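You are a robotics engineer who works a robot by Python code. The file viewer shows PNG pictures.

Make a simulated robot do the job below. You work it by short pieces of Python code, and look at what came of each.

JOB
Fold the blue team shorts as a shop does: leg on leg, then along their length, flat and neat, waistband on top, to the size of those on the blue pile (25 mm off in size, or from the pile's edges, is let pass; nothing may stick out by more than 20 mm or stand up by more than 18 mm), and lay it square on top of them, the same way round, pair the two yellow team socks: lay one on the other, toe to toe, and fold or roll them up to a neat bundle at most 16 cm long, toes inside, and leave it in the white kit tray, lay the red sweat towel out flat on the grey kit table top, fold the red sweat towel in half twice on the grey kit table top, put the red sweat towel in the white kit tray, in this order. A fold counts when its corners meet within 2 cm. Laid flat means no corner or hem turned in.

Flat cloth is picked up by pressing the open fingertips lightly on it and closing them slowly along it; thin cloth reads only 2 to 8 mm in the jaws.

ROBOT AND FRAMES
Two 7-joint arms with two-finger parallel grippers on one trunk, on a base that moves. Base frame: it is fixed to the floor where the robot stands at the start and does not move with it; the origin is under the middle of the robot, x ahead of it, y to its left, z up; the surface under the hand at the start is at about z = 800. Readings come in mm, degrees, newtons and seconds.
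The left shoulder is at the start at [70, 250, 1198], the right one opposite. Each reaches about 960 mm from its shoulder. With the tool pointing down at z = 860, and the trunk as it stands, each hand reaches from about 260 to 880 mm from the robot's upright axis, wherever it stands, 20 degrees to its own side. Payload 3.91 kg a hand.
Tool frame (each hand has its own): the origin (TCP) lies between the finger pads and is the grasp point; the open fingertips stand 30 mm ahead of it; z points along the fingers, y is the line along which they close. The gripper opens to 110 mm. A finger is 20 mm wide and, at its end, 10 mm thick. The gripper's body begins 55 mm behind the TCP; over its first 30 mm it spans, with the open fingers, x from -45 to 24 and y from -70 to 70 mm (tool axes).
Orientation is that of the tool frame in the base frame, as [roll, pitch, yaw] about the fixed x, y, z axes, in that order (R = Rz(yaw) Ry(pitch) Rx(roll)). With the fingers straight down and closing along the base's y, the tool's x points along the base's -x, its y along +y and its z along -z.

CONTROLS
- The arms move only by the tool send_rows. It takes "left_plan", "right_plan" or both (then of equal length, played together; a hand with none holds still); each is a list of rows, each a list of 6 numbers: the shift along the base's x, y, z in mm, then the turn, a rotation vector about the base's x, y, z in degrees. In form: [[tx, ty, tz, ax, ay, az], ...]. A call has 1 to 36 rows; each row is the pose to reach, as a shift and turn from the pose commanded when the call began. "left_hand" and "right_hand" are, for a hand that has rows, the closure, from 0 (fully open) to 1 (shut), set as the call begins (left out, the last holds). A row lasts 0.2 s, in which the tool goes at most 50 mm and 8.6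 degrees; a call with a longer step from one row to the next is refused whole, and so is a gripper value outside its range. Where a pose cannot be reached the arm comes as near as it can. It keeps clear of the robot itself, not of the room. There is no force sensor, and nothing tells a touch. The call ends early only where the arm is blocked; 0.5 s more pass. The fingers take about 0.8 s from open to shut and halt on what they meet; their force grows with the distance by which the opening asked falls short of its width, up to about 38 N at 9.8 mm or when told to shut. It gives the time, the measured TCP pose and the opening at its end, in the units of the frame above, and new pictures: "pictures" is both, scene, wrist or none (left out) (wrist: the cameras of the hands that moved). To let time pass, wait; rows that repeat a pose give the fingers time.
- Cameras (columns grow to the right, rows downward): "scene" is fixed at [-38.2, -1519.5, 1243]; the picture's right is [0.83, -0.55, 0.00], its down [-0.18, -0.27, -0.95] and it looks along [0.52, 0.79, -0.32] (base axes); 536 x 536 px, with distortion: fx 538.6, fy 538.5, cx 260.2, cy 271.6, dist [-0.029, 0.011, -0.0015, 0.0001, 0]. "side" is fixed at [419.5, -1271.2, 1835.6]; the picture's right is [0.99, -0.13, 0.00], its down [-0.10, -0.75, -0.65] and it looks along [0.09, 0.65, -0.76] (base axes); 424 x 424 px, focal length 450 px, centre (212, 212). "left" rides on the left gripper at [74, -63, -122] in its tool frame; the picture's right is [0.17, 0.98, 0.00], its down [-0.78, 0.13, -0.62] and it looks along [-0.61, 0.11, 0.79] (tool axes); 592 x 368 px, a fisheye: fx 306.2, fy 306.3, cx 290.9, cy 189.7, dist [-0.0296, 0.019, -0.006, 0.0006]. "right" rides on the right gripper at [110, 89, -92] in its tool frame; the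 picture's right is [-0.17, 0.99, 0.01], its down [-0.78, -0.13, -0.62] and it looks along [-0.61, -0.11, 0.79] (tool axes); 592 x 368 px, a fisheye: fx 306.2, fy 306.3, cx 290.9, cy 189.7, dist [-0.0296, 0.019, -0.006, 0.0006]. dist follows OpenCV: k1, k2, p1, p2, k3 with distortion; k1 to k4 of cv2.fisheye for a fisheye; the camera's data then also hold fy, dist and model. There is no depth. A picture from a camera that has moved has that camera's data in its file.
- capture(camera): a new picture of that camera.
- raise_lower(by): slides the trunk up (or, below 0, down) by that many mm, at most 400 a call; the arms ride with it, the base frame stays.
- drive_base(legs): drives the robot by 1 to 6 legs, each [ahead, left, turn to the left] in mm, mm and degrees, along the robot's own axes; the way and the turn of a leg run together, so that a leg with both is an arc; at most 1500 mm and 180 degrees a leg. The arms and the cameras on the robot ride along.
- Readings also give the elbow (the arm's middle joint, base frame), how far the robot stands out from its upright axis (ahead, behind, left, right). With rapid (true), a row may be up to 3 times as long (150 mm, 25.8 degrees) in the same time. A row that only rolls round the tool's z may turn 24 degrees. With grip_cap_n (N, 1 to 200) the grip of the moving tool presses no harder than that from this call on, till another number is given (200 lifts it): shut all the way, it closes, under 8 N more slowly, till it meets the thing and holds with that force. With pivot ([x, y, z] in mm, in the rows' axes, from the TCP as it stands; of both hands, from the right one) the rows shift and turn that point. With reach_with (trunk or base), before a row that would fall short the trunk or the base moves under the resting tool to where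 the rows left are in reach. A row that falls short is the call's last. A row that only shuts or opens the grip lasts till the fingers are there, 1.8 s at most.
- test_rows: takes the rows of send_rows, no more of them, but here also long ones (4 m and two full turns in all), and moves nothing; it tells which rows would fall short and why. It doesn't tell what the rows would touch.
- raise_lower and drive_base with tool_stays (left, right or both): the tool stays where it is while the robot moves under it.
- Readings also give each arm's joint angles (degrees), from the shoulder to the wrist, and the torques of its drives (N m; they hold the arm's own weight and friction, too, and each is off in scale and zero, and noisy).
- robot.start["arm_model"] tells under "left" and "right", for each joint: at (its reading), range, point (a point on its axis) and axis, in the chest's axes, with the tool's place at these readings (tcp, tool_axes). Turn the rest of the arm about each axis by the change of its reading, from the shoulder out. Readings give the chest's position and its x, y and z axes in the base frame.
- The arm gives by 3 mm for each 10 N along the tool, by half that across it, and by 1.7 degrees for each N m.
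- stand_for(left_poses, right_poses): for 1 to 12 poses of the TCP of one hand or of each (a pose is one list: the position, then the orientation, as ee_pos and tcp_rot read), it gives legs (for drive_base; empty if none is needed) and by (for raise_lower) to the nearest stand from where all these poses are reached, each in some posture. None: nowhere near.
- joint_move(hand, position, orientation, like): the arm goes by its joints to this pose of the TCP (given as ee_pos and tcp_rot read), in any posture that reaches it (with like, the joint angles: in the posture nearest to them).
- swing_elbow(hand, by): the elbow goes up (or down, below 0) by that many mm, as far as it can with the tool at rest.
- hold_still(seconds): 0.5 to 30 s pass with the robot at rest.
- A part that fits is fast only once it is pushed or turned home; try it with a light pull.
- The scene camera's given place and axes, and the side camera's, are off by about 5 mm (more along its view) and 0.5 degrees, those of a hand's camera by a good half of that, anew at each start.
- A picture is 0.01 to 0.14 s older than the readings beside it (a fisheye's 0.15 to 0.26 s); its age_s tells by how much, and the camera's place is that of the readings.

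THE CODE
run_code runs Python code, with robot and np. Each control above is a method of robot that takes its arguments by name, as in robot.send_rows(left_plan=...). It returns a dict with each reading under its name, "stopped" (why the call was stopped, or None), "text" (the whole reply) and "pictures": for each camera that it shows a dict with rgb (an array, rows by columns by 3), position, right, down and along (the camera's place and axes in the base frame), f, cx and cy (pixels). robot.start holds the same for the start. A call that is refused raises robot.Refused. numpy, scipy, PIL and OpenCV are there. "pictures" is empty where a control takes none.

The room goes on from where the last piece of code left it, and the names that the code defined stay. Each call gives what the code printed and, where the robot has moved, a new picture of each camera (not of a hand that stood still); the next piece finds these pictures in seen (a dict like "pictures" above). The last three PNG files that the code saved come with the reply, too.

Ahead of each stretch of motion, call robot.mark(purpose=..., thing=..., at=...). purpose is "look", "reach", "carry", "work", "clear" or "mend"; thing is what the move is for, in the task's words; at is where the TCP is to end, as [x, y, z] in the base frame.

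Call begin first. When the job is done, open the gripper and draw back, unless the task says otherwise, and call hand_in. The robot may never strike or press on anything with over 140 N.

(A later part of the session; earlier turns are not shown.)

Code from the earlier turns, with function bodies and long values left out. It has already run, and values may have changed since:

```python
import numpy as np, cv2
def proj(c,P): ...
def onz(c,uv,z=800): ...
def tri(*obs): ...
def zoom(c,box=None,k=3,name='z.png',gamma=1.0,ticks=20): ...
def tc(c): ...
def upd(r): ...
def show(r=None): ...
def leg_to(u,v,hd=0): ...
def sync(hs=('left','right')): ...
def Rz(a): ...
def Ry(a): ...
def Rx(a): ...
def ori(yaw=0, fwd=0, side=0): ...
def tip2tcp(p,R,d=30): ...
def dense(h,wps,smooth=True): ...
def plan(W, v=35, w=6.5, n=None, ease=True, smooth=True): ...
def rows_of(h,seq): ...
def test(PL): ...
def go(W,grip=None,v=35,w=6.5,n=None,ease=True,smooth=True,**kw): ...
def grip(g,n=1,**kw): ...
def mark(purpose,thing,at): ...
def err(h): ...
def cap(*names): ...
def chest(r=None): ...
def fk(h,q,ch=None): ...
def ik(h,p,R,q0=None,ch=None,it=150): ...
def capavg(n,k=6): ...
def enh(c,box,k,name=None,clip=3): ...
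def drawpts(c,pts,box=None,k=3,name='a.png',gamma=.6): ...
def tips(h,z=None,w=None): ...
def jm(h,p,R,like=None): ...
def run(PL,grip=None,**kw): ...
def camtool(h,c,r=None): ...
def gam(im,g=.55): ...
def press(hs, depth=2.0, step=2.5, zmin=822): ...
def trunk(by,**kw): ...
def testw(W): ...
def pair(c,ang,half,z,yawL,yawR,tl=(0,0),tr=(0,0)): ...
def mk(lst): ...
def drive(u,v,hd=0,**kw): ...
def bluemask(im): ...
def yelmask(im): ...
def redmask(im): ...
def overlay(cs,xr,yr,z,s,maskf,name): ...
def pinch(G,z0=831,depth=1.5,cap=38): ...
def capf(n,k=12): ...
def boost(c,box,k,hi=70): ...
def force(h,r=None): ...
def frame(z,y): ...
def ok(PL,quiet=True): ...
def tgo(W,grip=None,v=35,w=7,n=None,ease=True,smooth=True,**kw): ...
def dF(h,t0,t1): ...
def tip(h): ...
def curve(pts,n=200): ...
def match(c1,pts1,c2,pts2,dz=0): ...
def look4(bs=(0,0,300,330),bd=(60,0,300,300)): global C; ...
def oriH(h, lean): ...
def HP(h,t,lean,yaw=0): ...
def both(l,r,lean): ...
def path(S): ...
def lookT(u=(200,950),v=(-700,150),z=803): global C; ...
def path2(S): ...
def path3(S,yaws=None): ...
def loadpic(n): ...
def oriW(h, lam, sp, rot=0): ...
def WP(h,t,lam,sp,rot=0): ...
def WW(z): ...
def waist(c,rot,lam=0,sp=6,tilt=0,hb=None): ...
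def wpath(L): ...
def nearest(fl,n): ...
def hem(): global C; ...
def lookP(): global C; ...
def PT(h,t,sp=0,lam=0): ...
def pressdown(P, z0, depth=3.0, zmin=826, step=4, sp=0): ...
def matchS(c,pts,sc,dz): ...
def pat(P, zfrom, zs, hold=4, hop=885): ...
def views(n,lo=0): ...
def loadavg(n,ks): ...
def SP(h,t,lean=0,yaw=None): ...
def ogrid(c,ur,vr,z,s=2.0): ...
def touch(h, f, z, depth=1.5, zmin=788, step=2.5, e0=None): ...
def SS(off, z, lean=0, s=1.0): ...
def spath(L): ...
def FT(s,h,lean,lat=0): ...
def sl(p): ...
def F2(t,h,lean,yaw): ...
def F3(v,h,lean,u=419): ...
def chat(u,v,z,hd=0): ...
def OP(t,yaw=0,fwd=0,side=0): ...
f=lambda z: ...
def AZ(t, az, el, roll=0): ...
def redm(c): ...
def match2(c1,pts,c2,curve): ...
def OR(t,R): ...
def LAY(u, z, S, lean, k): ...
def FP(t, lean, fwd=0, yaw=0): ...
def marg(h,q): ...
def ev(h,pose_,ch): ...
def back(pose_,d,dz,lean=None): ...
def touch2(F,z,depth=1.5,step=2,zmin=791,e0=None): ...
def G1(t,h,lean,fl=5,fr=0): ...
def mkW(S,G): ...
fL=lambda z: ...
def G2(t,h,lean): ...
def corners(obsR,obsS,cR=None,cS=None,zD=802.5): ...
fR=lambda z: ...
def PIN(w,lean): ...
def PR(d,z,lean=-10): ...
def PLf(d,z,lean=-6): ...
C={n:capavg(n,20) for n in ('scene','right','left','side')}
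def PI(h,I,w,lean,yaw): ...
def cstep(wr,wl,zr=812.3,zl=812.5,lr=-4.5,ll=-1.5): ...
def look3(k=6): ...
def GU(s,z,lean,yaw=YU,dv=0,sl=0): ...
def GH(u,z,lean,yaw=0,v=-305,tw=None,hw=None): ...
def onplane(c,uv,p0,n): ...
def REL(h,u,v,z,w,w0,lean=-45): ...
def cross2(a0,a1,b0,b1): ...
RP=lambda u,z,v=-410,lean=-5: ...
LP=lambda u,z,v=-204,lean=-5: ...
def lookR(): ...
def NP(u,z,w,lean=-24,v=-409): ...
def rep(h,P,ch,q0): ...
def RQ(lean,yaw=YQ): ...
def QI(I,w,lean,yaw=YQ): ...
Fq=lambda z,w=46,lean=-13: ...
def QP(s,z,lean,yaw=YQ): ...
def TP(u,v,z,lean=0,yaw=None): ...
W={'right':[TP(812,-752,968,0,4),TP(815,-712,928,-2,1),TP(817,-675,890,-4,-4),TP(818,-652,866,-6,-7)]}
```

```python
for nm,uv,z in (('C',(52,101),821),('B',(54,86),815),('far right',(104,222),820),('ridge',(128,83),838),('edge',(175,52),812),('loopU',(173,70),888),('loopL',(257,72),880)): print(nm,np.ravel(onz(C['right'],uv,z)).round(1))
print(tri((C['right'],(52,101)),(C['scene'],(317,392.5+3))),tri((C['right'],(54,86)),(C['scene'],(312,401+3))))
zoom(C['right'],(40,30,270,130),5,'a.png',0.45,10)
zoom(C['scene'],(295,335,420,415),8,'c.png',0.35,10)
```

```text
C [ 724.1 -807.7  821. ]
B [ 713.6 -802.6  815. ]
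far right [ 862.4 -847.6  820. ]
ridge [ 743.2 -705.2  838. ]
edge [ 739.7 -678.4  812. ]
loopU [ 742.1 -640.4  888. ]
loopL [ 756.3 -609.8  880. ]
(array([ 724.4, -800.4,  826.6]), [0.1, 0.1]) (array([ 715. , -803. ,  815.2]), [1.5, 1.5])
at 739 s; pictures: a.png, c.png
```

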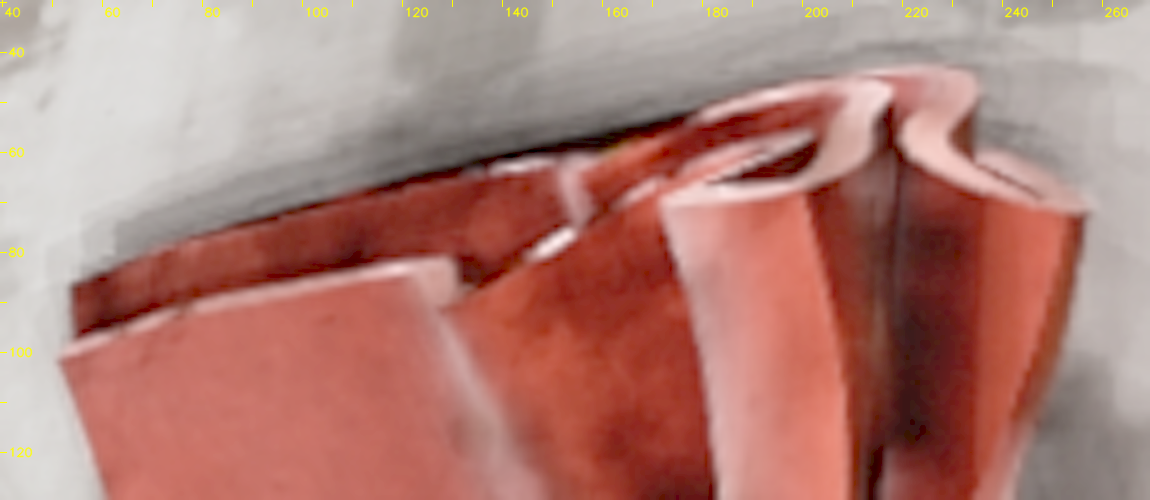

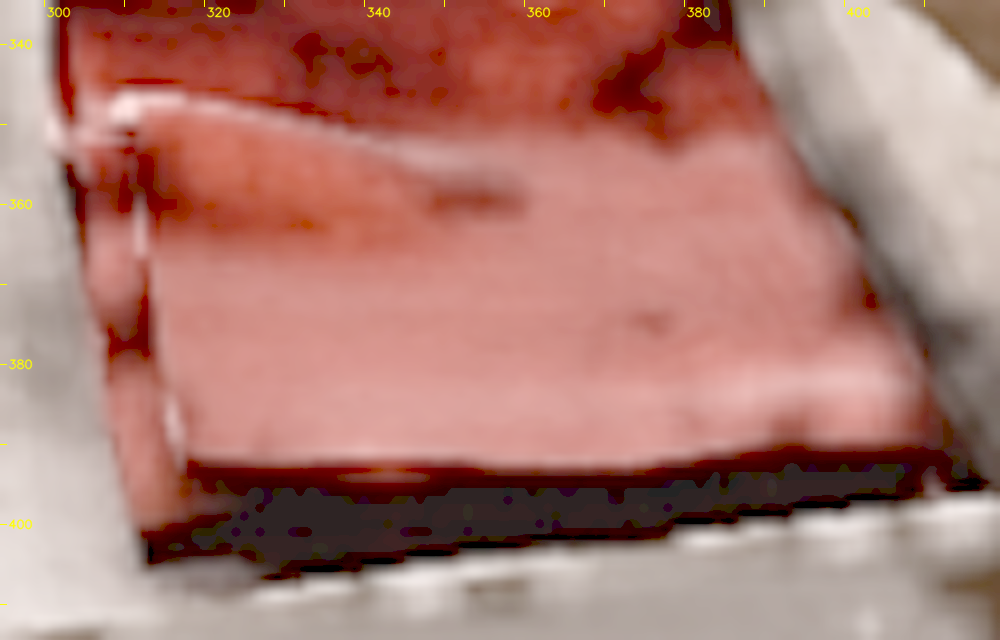

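```python
mark('carry','red sweat towel',[818,-595,850])
W={'right':[TP(819,-625,848,-7,-8),TP(819,-606,832,-8,-8),TP(818,-598,820,-8,-8)]}
PL=plan(W,9,6)
if ok(PL):
    run(PL); show(); print(err('right'))
    C['right']=capavg('right',12); C['scene']=capavg('scene',16); C['side']=capavg('side',8)
    zoom(C['right'],None,2,'a.png',0.5,50)
    zoom(C['scene'],(220,280,440,420),5,'c.png',0.45,20)
```

```text
t 741.5 stopped None base [  27.6 -552.5    0. ] chest z 1186.5
  left p [ 454.9 -175.9  948.4] z [0.03, 0.0, -1.0] y [1.0, 0.0, 0.03] w 0.0 q [76.0, 80.0, -82.0, 128.0, 82.0, -85.0, -41.0] elb [186.0, 86.0, 1167.0]
  right p [ 819.5 -592.8  850.4] z [-0.02, -0.14, -0.99] y [0.14, 0.98, -0.14] w 13.3 q [78.0, -12.0, -85.0, 12.0, 73.0, -84.0, 33.0] elb [479.0, -701.0, 1109.0]
[0.9 1.  0.7]
at 742 s; pictures: scene, right, side, a.png, c.png
```

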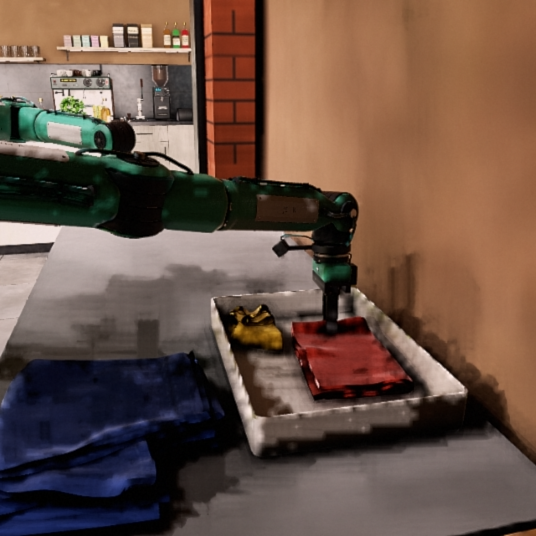

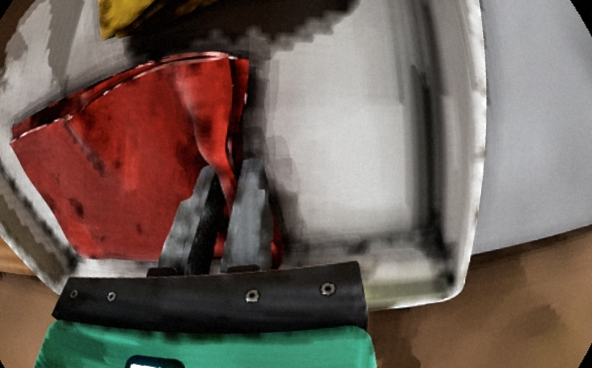

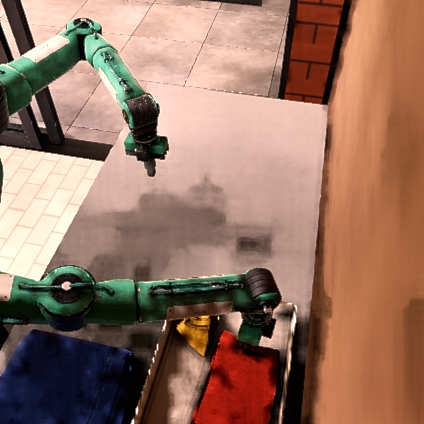

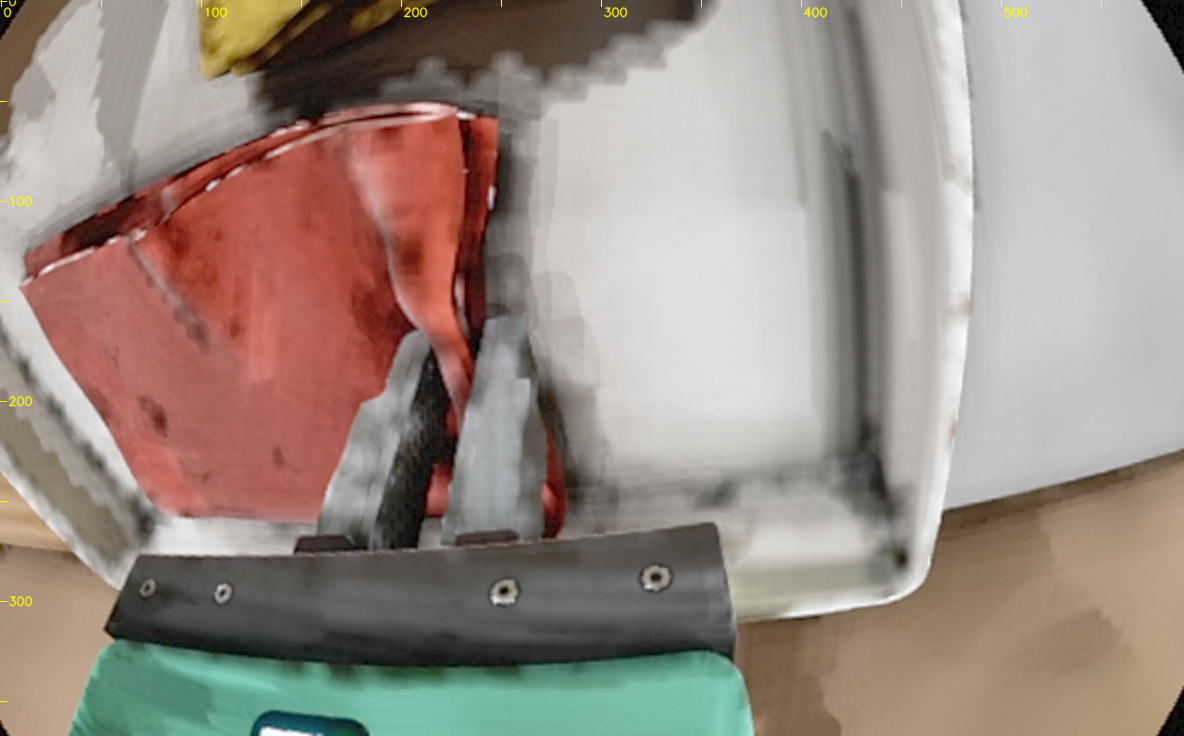

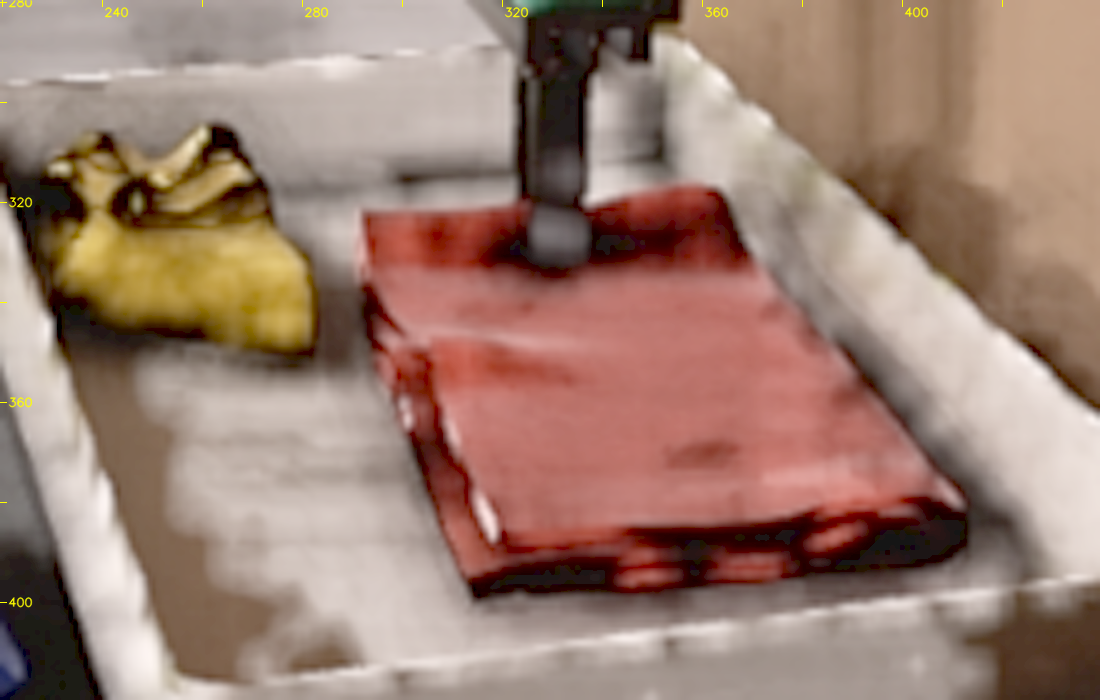

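```python
mark('clear','red sweat towel',[800,-640,905])
W={'right':[TP(817,-594,825,-4,-8),TP(816,-594,834,-2,-8),TP(812,-602,872,0,-8)]}
tgo(W,grip={'right':52},v=8)
show()
C['right']=capavg('right',12); C['scene']=capavg('scene',20); C['side']=capavg('side',8)
zoom(C['right'],None,2,'a.png',0.5,50)
zoom(C['scene'],(280,300,425,410),7,'c.png',0.45,10)
```

```text
t 743.6 stopped None base [  27.6 -552.5    0. ] chest z 1187.0
  left p [ 454.9 -175.7  948.1] z [0.03, 0.0, -1.0] y [1.0, 0.0, 0.03] w 0.0 q [76.0, 80.0, -83.0, 128.0, 82.0, -85.0, -41.0] elb [186.0, 86.0, 1167.0]
  right p [ 812.1 -600.7  902.2] z [-0.0, -0.01, -1.0] y [0.14, 0.99, -0.01] w 52.3 q [80.0, 2.0, -82.0, 38.0, 78.0, -87.0, 43.0] elb [495.0, -799.0, 1121.0]
at 744 s; pictures: scene, right, side, a.png, c.png
```

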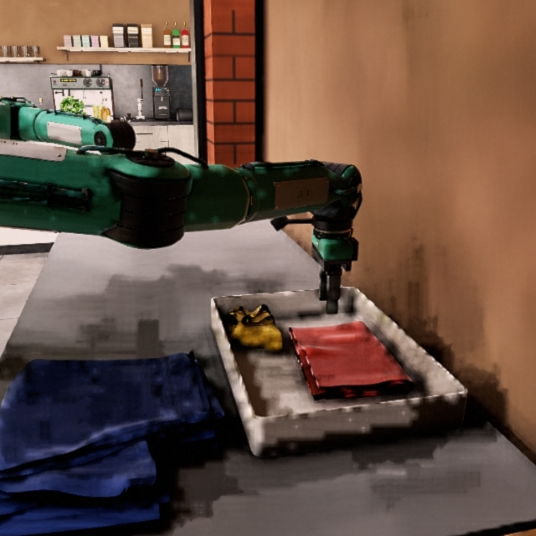

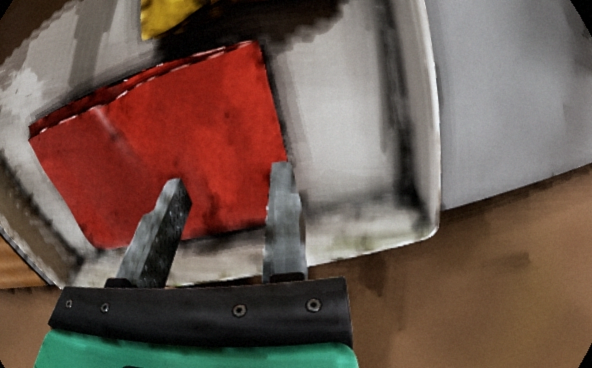

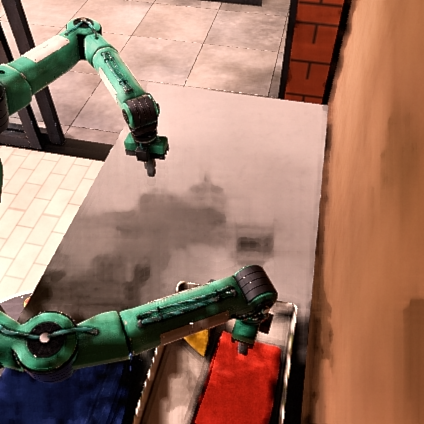

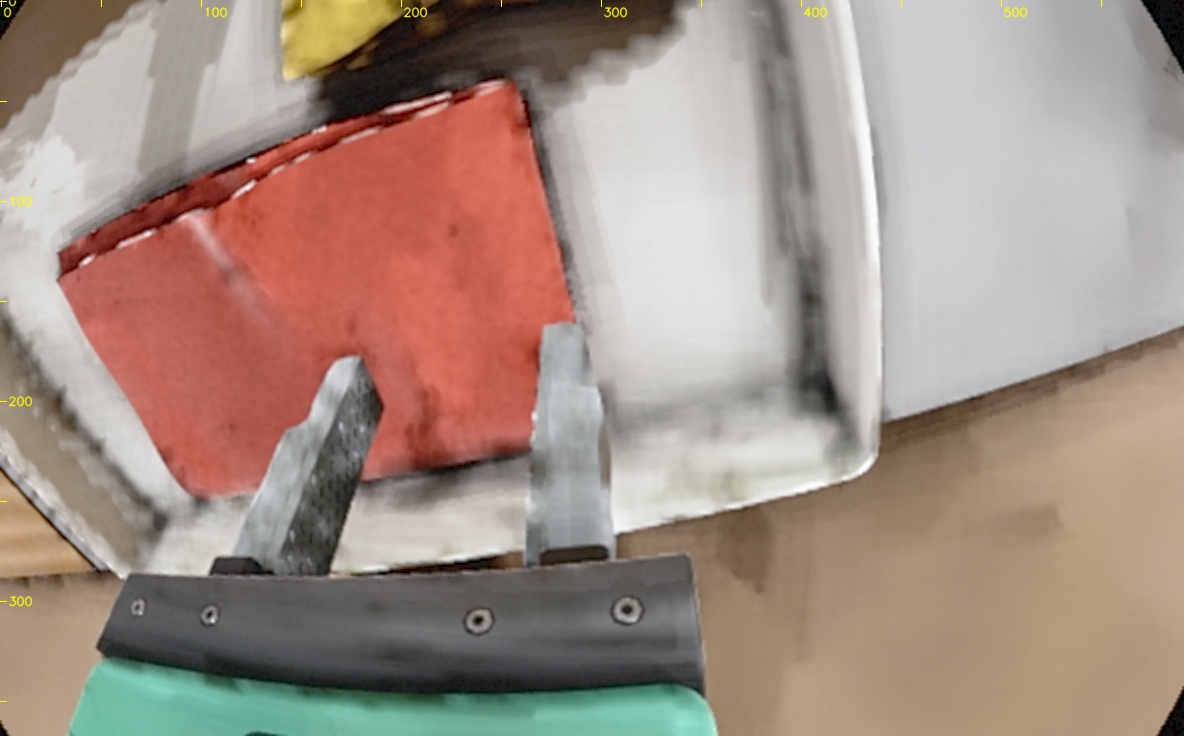

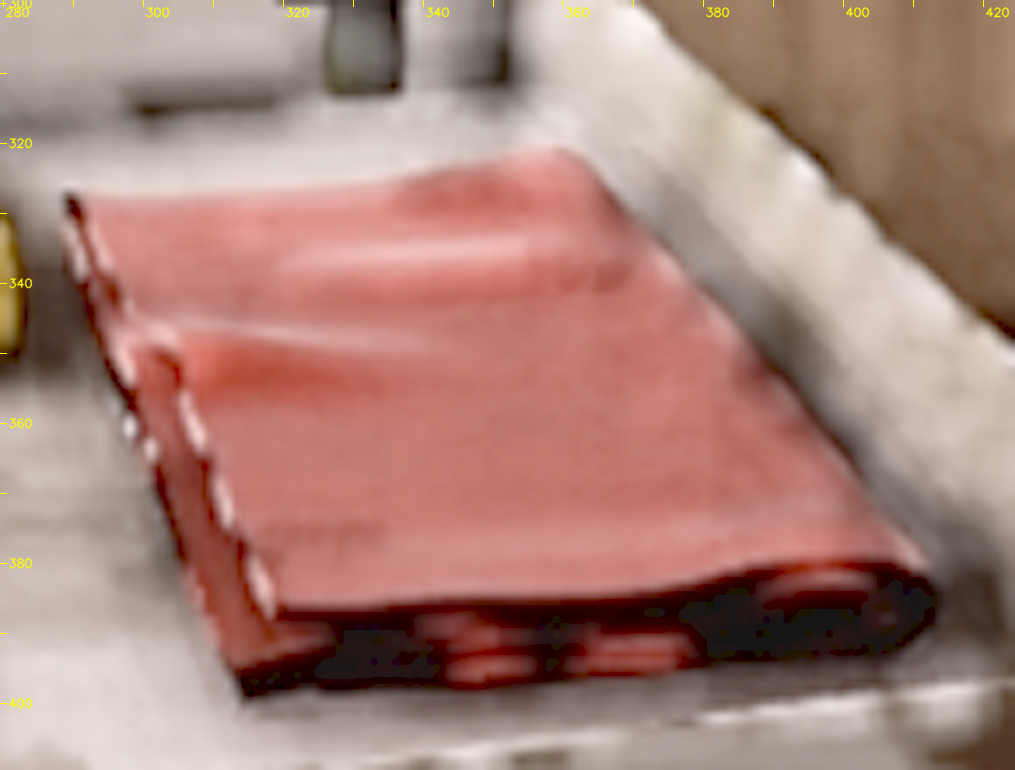

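```python
def LK(t,side,lean=0,yaw=-9):
    R=Rz(yaw)@Rx(side)@SP('right',[0,0,0],lean,0)[1]; return OR(t,R)
P=LK([800,-775,868],35); print(P[1].round(2),'cam',(P[0]+P[1]@[110,89,-92]).round(0))
Rm=Rz(-9)@Rx(12)@Rz(-45)@SP('right',[0,0,0],0,0)[1]
W={'right':[OR([795,-690,890],Rm),P]}
PL=plan(W,25,7.5)
print('min cam z',min((p+R@[110,89,-92])[2] for p,R in PL['right']))
mark('look','red sweat towel',list(P[0]))
if ok(PL):
    run(PL,{'right':0},grip_cap_n=200); show()
    C['right']=capavg('right',24); C['scene']=capavg('scene',8)
    zoom(C['right'],None,2,'a.png',0.5,50)
    print(np.ravel(proj(C['right'],[718,-793,810])))
    zoom(C['right'],(170,50,370,150),6,'b.png',0.4,10)
```

```text
[[-0.1 -1.   0.1]
 [-0.8  0.2  0.6]
 [-0.6  0.  -0.8]] cam [ 687. -919.  905.]
min cam z 904.843141404642
t 747.0 stopped None base [  27.6 -552.5    0. ] chest z 1186.5
  left p [ 454.7 -176.3  948.8] z [0.03, 0.0, -1.0] y [1.0, 0.0, 0.03] w 0.0 q [76.0, 80.0, -82.0, 128.0, 82.0, -85.0, -41.0] elb [186.0, 86.0, 1167.0]
  right p [ 797.4 -791.6  893.8] z [0.09, 0.57, -0.82] y [-0.99, 0.16, -0.0] w 0.0 q [67.0, 33.0, -65.0, 57.0, 99.0, -74.0, -66.0] elb [422.0, -1008.0, 1062.0]
[344.3  47.9]
at 747 s; pictures: scene, right, side, a.png, b.png
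```

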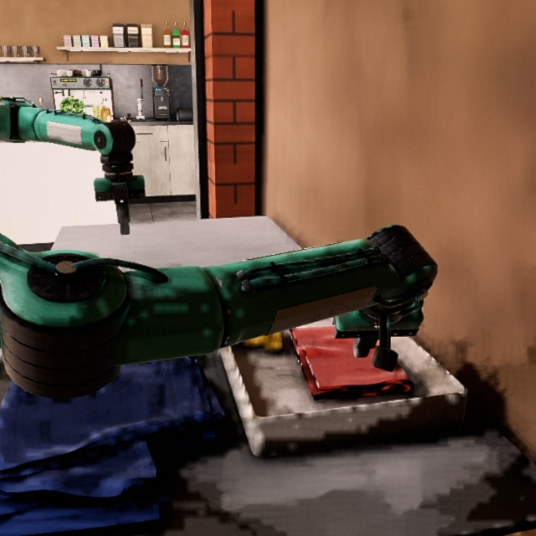

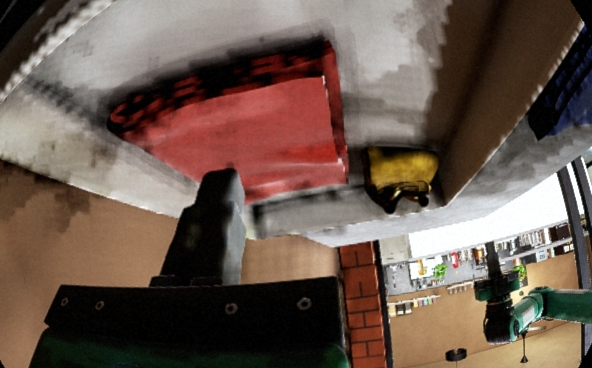

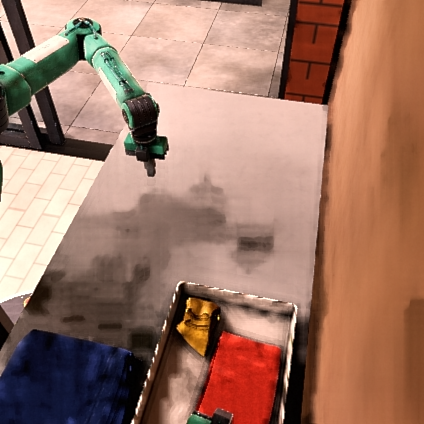

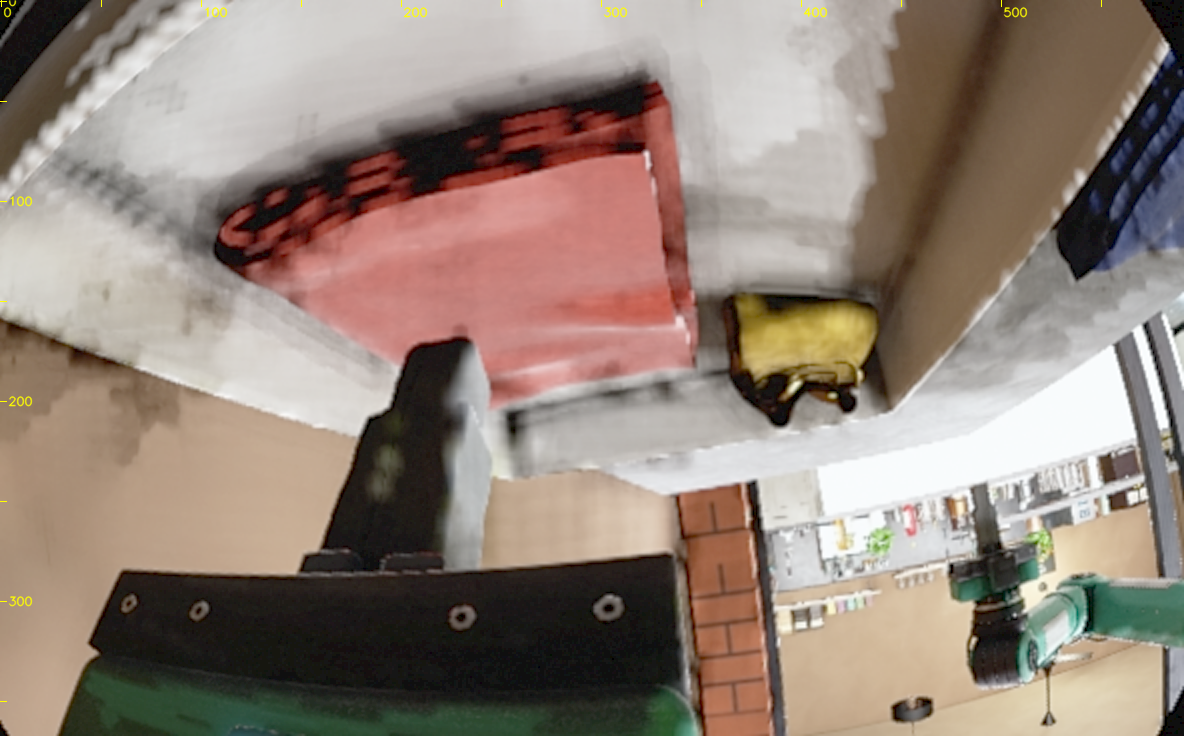

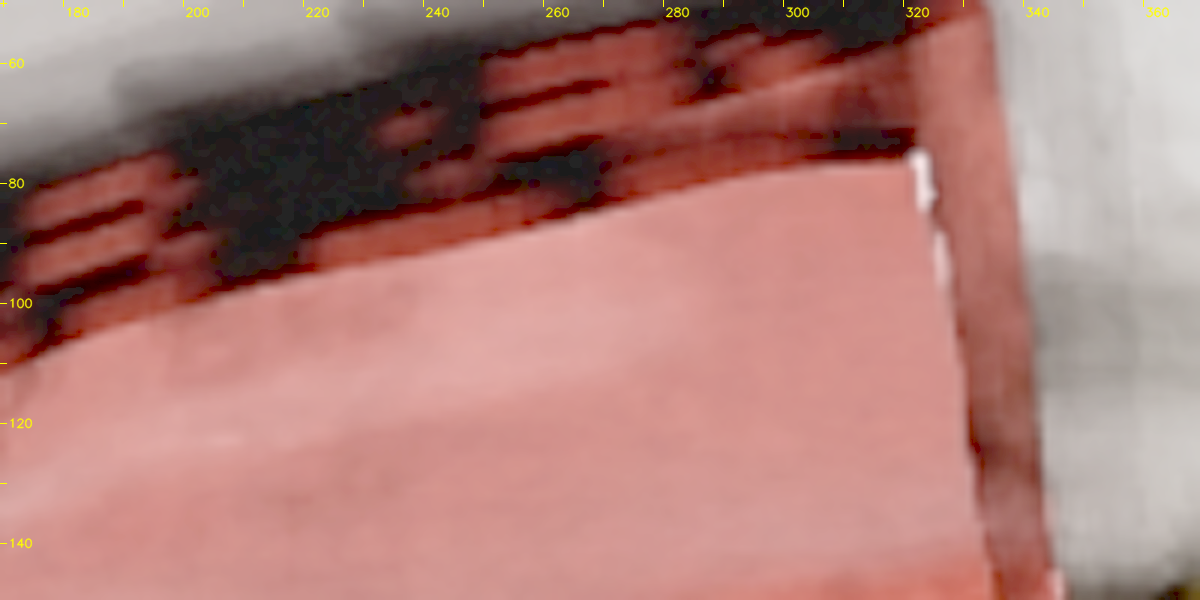

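```python
from PIL import Image
cs=[tc(robot.capture(camera='right')['pictures']['right']) for i in range(40)]
avg=np.mean([c['rgb'].astype(float) for c in cs],0); cR=cs[-1]
def enh(box,k,name,g=0.35,red=False):
    x0,y0,x1,y1=box; a=avg[y0:y1,x0:x1]
    if red: d=np.clip((a[...,0]-0.5*(a[...,1]+a[...,2]))/np.maximum(a[...,0],4),0,1); a=np.dstack([d]*3)*255
    else: a=255*(a/255)**g
    im=Image.fromarray(a.clip(0,255).astype(np.uint8)).resize(((x1-x0)*k,(y1-y0)*k),Image.BICUBIC)
    from PIL import ImageDraw; d=ImageDraw.Draw(im)
    for x in range((x0//10+1)*10,x1,10): d.text(((x-x0)*k,2),str(x),fill=(255,255,0)); d.line([((x-x0)*k,0),((x-x0)*k,8)],fill=(255,255,0))
    for y in range((y0//10+1)*10,y1,10): d.text((2,(y-y0)*k),str(y),fill=(255,255,0)); d.line([(0,(y-y0)*k),(8,(y-y0)*k)],fill=(255,255,0))
    im.save(name)
enh((230,25,350,100),9,'a.png',0.33); enh((95,30,345,150),5,'b.png',red=True); enh((95,60,230,150),8,'c.png',0.33)
for x in (180,260,275,300): print(x,avg[40:105:2,x,0].round().astype(int).tolist())
```

```text
180 [156, 157, 158, 154, 153, 151, 152, 153, 142, 133, 115, 114, 111, 103, 86, 65, 49, 29, 21, 11, 26, 66, 73, 48, 16, 62, 90, 90, 37, 4, 4, 17, 25]
260 [78, 83, 80, 66, 57, 46, 24, 16, 8, 37, 71, 75, 50, 25, 77, 90, 86, 31, 3, 1, 6, 27, 43, 54, 147, 184, 182, 182, 183, 182, 187, 188, 187]
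275 [91, 69, 58, 44, 27, 24, 18, 22, 60, 69, 73, 67, 74, 80, 83, 73, 52, 31, 29, 52, 55, 62, 122, 168, 169, 177, 177, 176, 178, 177, 174, 180, 177]
300 [56, 31, 22, 11, 4, 1, 2, 4, 13, 61, 84, 92, 124, 100, 76, 60, 40, 50, 64, 102, 159, 156, 160, 165, 163, 161, 161, 159, 161, 159, 157, 160, 159]
at 747 s; pictures: a.png, b.png, c.png
```

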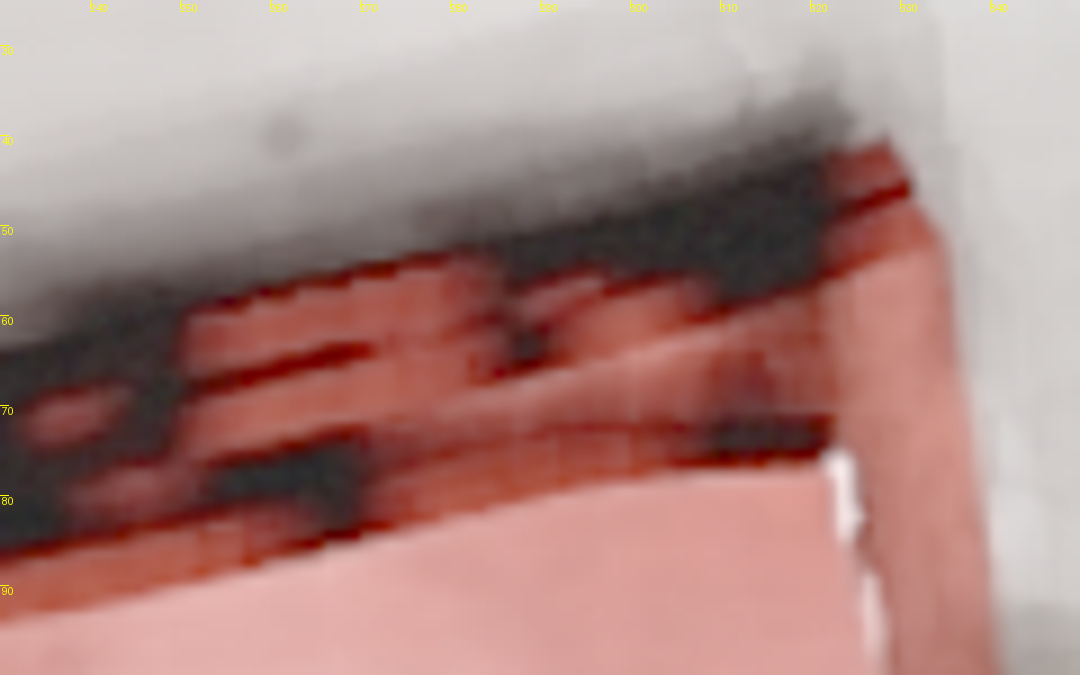

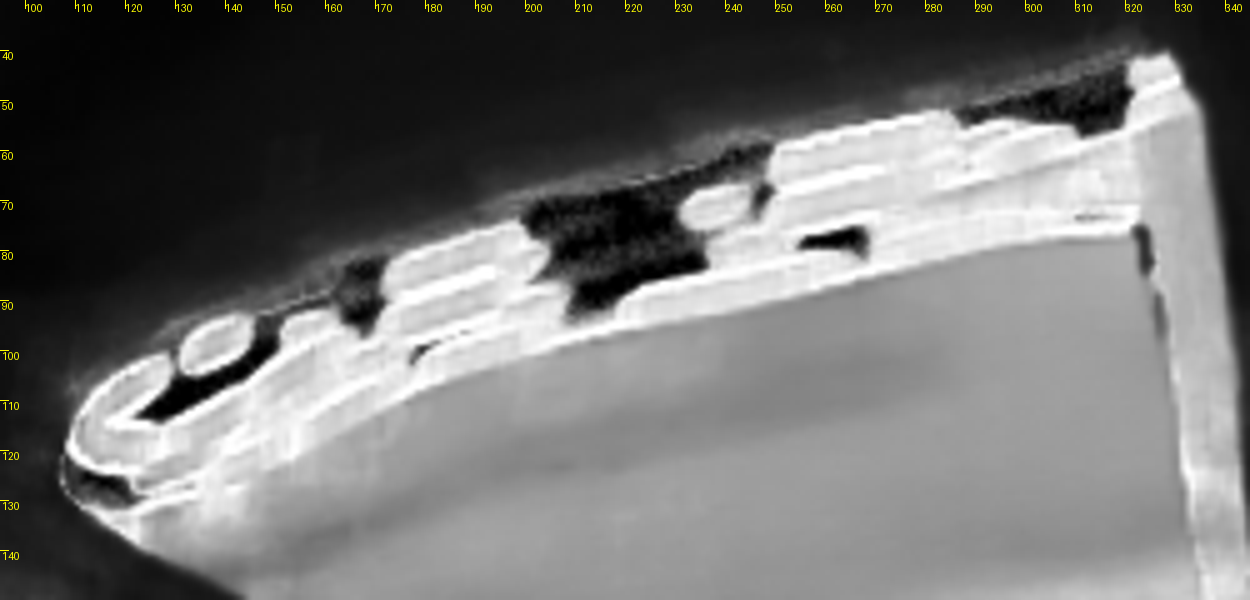

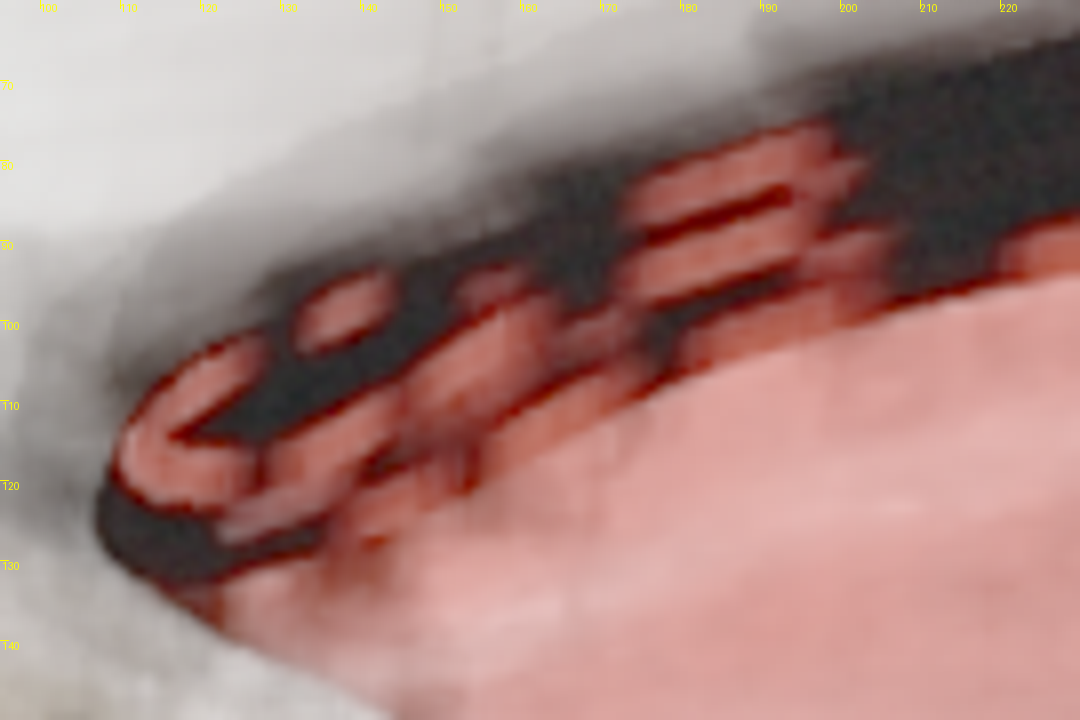

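```python
C['right']=dict(cR); C['right']['rgb']=avg.round().astype(np.uint8)
C['scene']=capavg('scene',24); S0=C['scene']
for nm,a,zs in (('A',(329,43),(806,809)),('B',(333,50),(811,815)),('C',(323,74),(822,826,830)),('crestOut',(107,125),(815,818)),('crestIn',(112,117),(815,818)),('Bedge',(338,95),(813,)),('Bedge',(343,145),(815,)),('Cedge',(330,115),(820,)),('left',(347,182),(820,))):
    print(nm,[np.ravel(onz(C['right'],a,z)).round(1).tolist() for z in zs])
for nm,a,b in (('A',(329,43),(314.5,398.5)),('B',(333,50),(313,395.5)),('C',(323,74),(318.5,386.8))): print(nm,tri((C['right'],a),(S0,(b[0],b[1]+3))))
zoom(S0,(300,370,425,410),9,'c.png',0.4,10)
```

```text
A [[725.6, -795.5, 806.0], [725.5, -798.7, 809.0]]
B [[724.5, -794.4, 811.0], [724.3, -798.9, 815.0]]
C [[733.1, -788.9, 822.0], [732.7, -794.1, 826.0], [732.2, -799.2, 830.0]]
crestOut [[885.1, -802.1, 815.0], [880.7, -805.4, 818.0]]
crestIn [[873.7, -807.4, 815.0], [869.6, -810.5, 818.0]]
Bedge [[729.3, -751.1, 813.0]]
Bedge [[737.3, -673.2, 815.0]]
Cedge [[738.2, -739.1, 820.0]]
left [[746.3, -577.1, 820.0]]
A (array([ 723.8, -799.2,  813.2]), [3.2, 3.2])
B (array([ 722.9, -794.9,  815.4]), [3.3, 3.3])
C (array([ 731.9, -789.9,  826. ]), [2.8, 2.8])
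at 747 s; pictures: c.png
```

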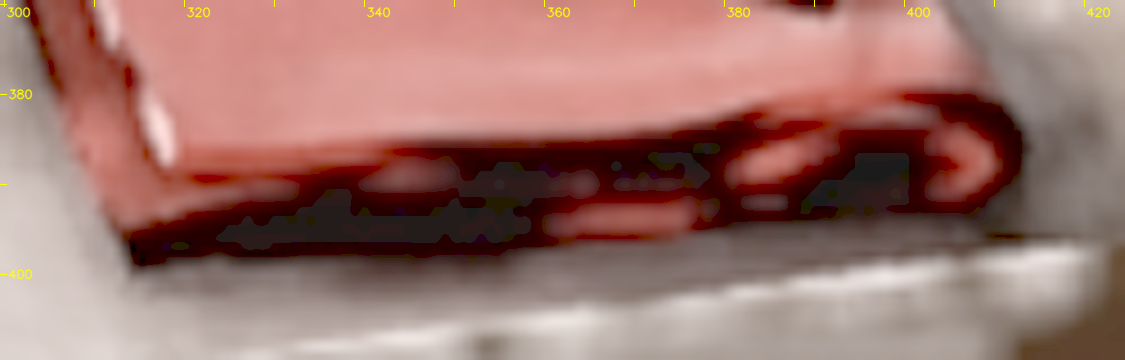

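```python
PU=lambda u,v,z,lean=4: SP('right',[u,v,z],lean,-5.5)
mark('mend','red sweat towel',[724,-760,835])
Rm=Rz(-7)@Rx(14)@SP('right',[0,0,0],2,0)[1]
tgo({'right':[OR([740,-768,866],Rm),PU(712,-765,835),PU(711,-765,813)]},v=16)
e0=err('right')[2]; print(err('right'))
zf=touch('right',lambda z:PU(711,-765,z),807,depth=0.9,zmin=799,step=1.5,e0=e0)
print(tips('right',w=0.01).round(1).tolist()); show()
C['right']=capavg('right',10); C['scene']=capavg('scene',12)
zoom(C['right'],(40,60,340,260),4,'a.png',0.45,20)
zoom(C['scene'],(280,350,425,410),8,'c.png',0.4,10)
```

```text
[-0.8  0.1  0.6]
right z cmd 801.0 give 1.7
[[711.4, -754.6, 803.3], [711.3, -754.6, 803.3], [709.5, -774.5, 803.3], [709.5, -774.5, 803.3]]
t 751.7 stopped None base [  27.6 -552.5    0. ] chest z 1187.4
  left p [ 454.7 -176.2  948.9] z [0.03, 0.0, -1.0] y [1.0, 0.0, 0.03] w 0.0 q [76.0, 80.0, -83.0, 128.0, 82.0, -85.0, -41.0] elb [186.0, 86.0, 1167.0]
  right p [ 712.5 -764.7  833.2] z [-0.07, 0.01, -1.0] y [-0.99, 0.09, 0.07] w 0.0 q [71.0, 31.0, -82.0, 73.0, 78.0, -86.0, -44.0] elb [434.0, -995.0, 1075.0]
at 752 s; pictures: scene, right, side, a.png, c.png
```

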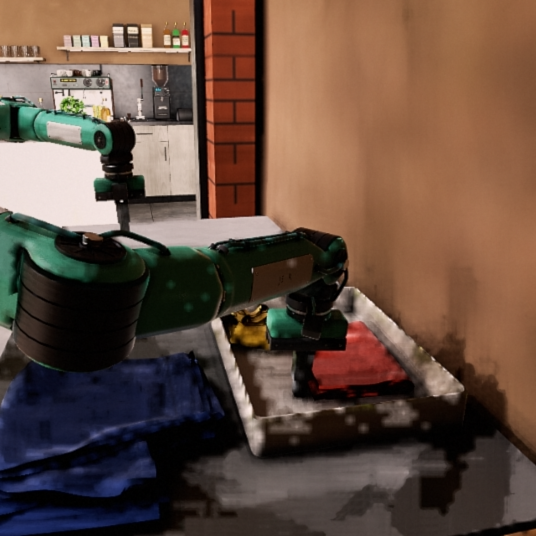

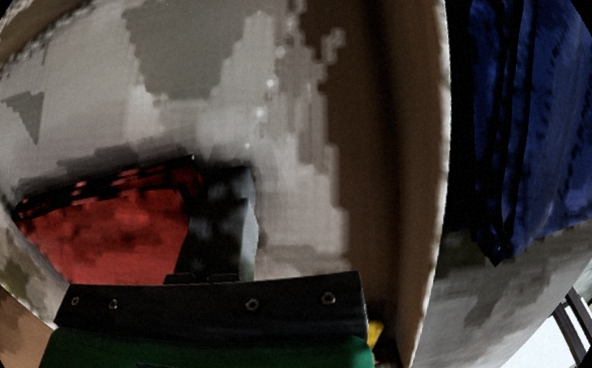

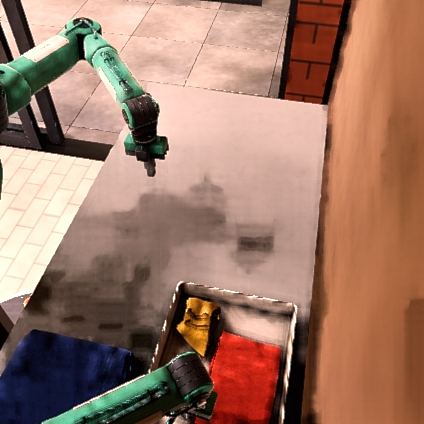

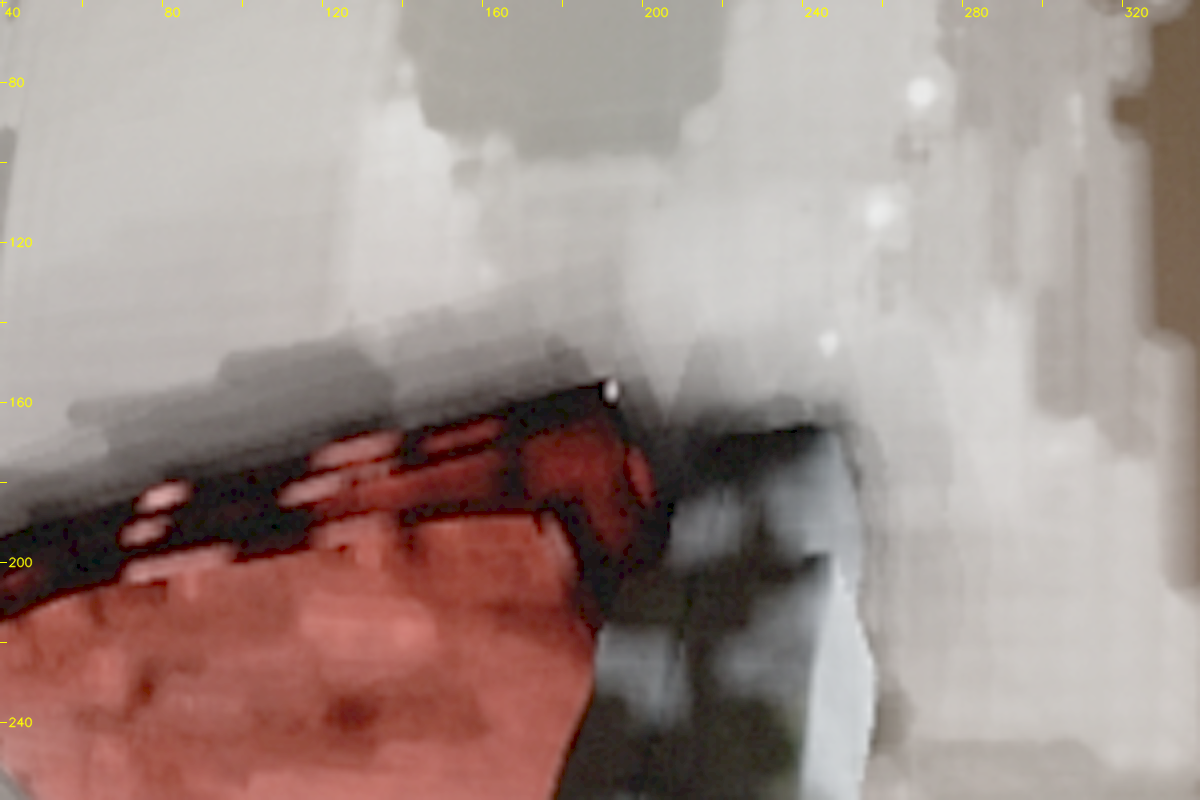

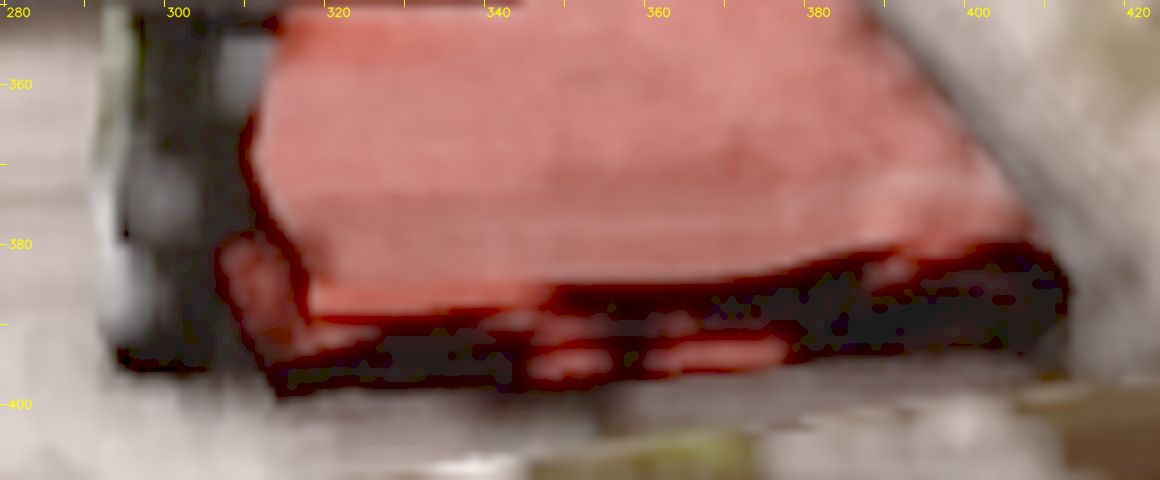

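```python
mark('mend','red sweat towel',[727,-760,834])
S1=C['scene']
tgo({'right':[PU(712,-765,803.6),PU(717.5,-765,803.6),PU(725.5,-760,803.6)]},v=3.5)
print(tips('right',w=0.01).round(1).tolist(),err('right'))
C['right']=capavg('right',10); C['scene']=capavg('scene',16)
zoom(C['right'],(40,60,340,260),4,'a.png',0.45,20)
zoom(C['scene'],(280,350,425,410),8,'c.png',0.4,10)
```

```text
[[726.2, -749.2, 804.6], [726.1, -749.2, 804.6], [724.3, -769.1, 804.6], [724.3, -769.1, 804.6]] [-0.3  0.9  1. ]
at 754 s; pictures: scene, right, side, a.png, c.png
```

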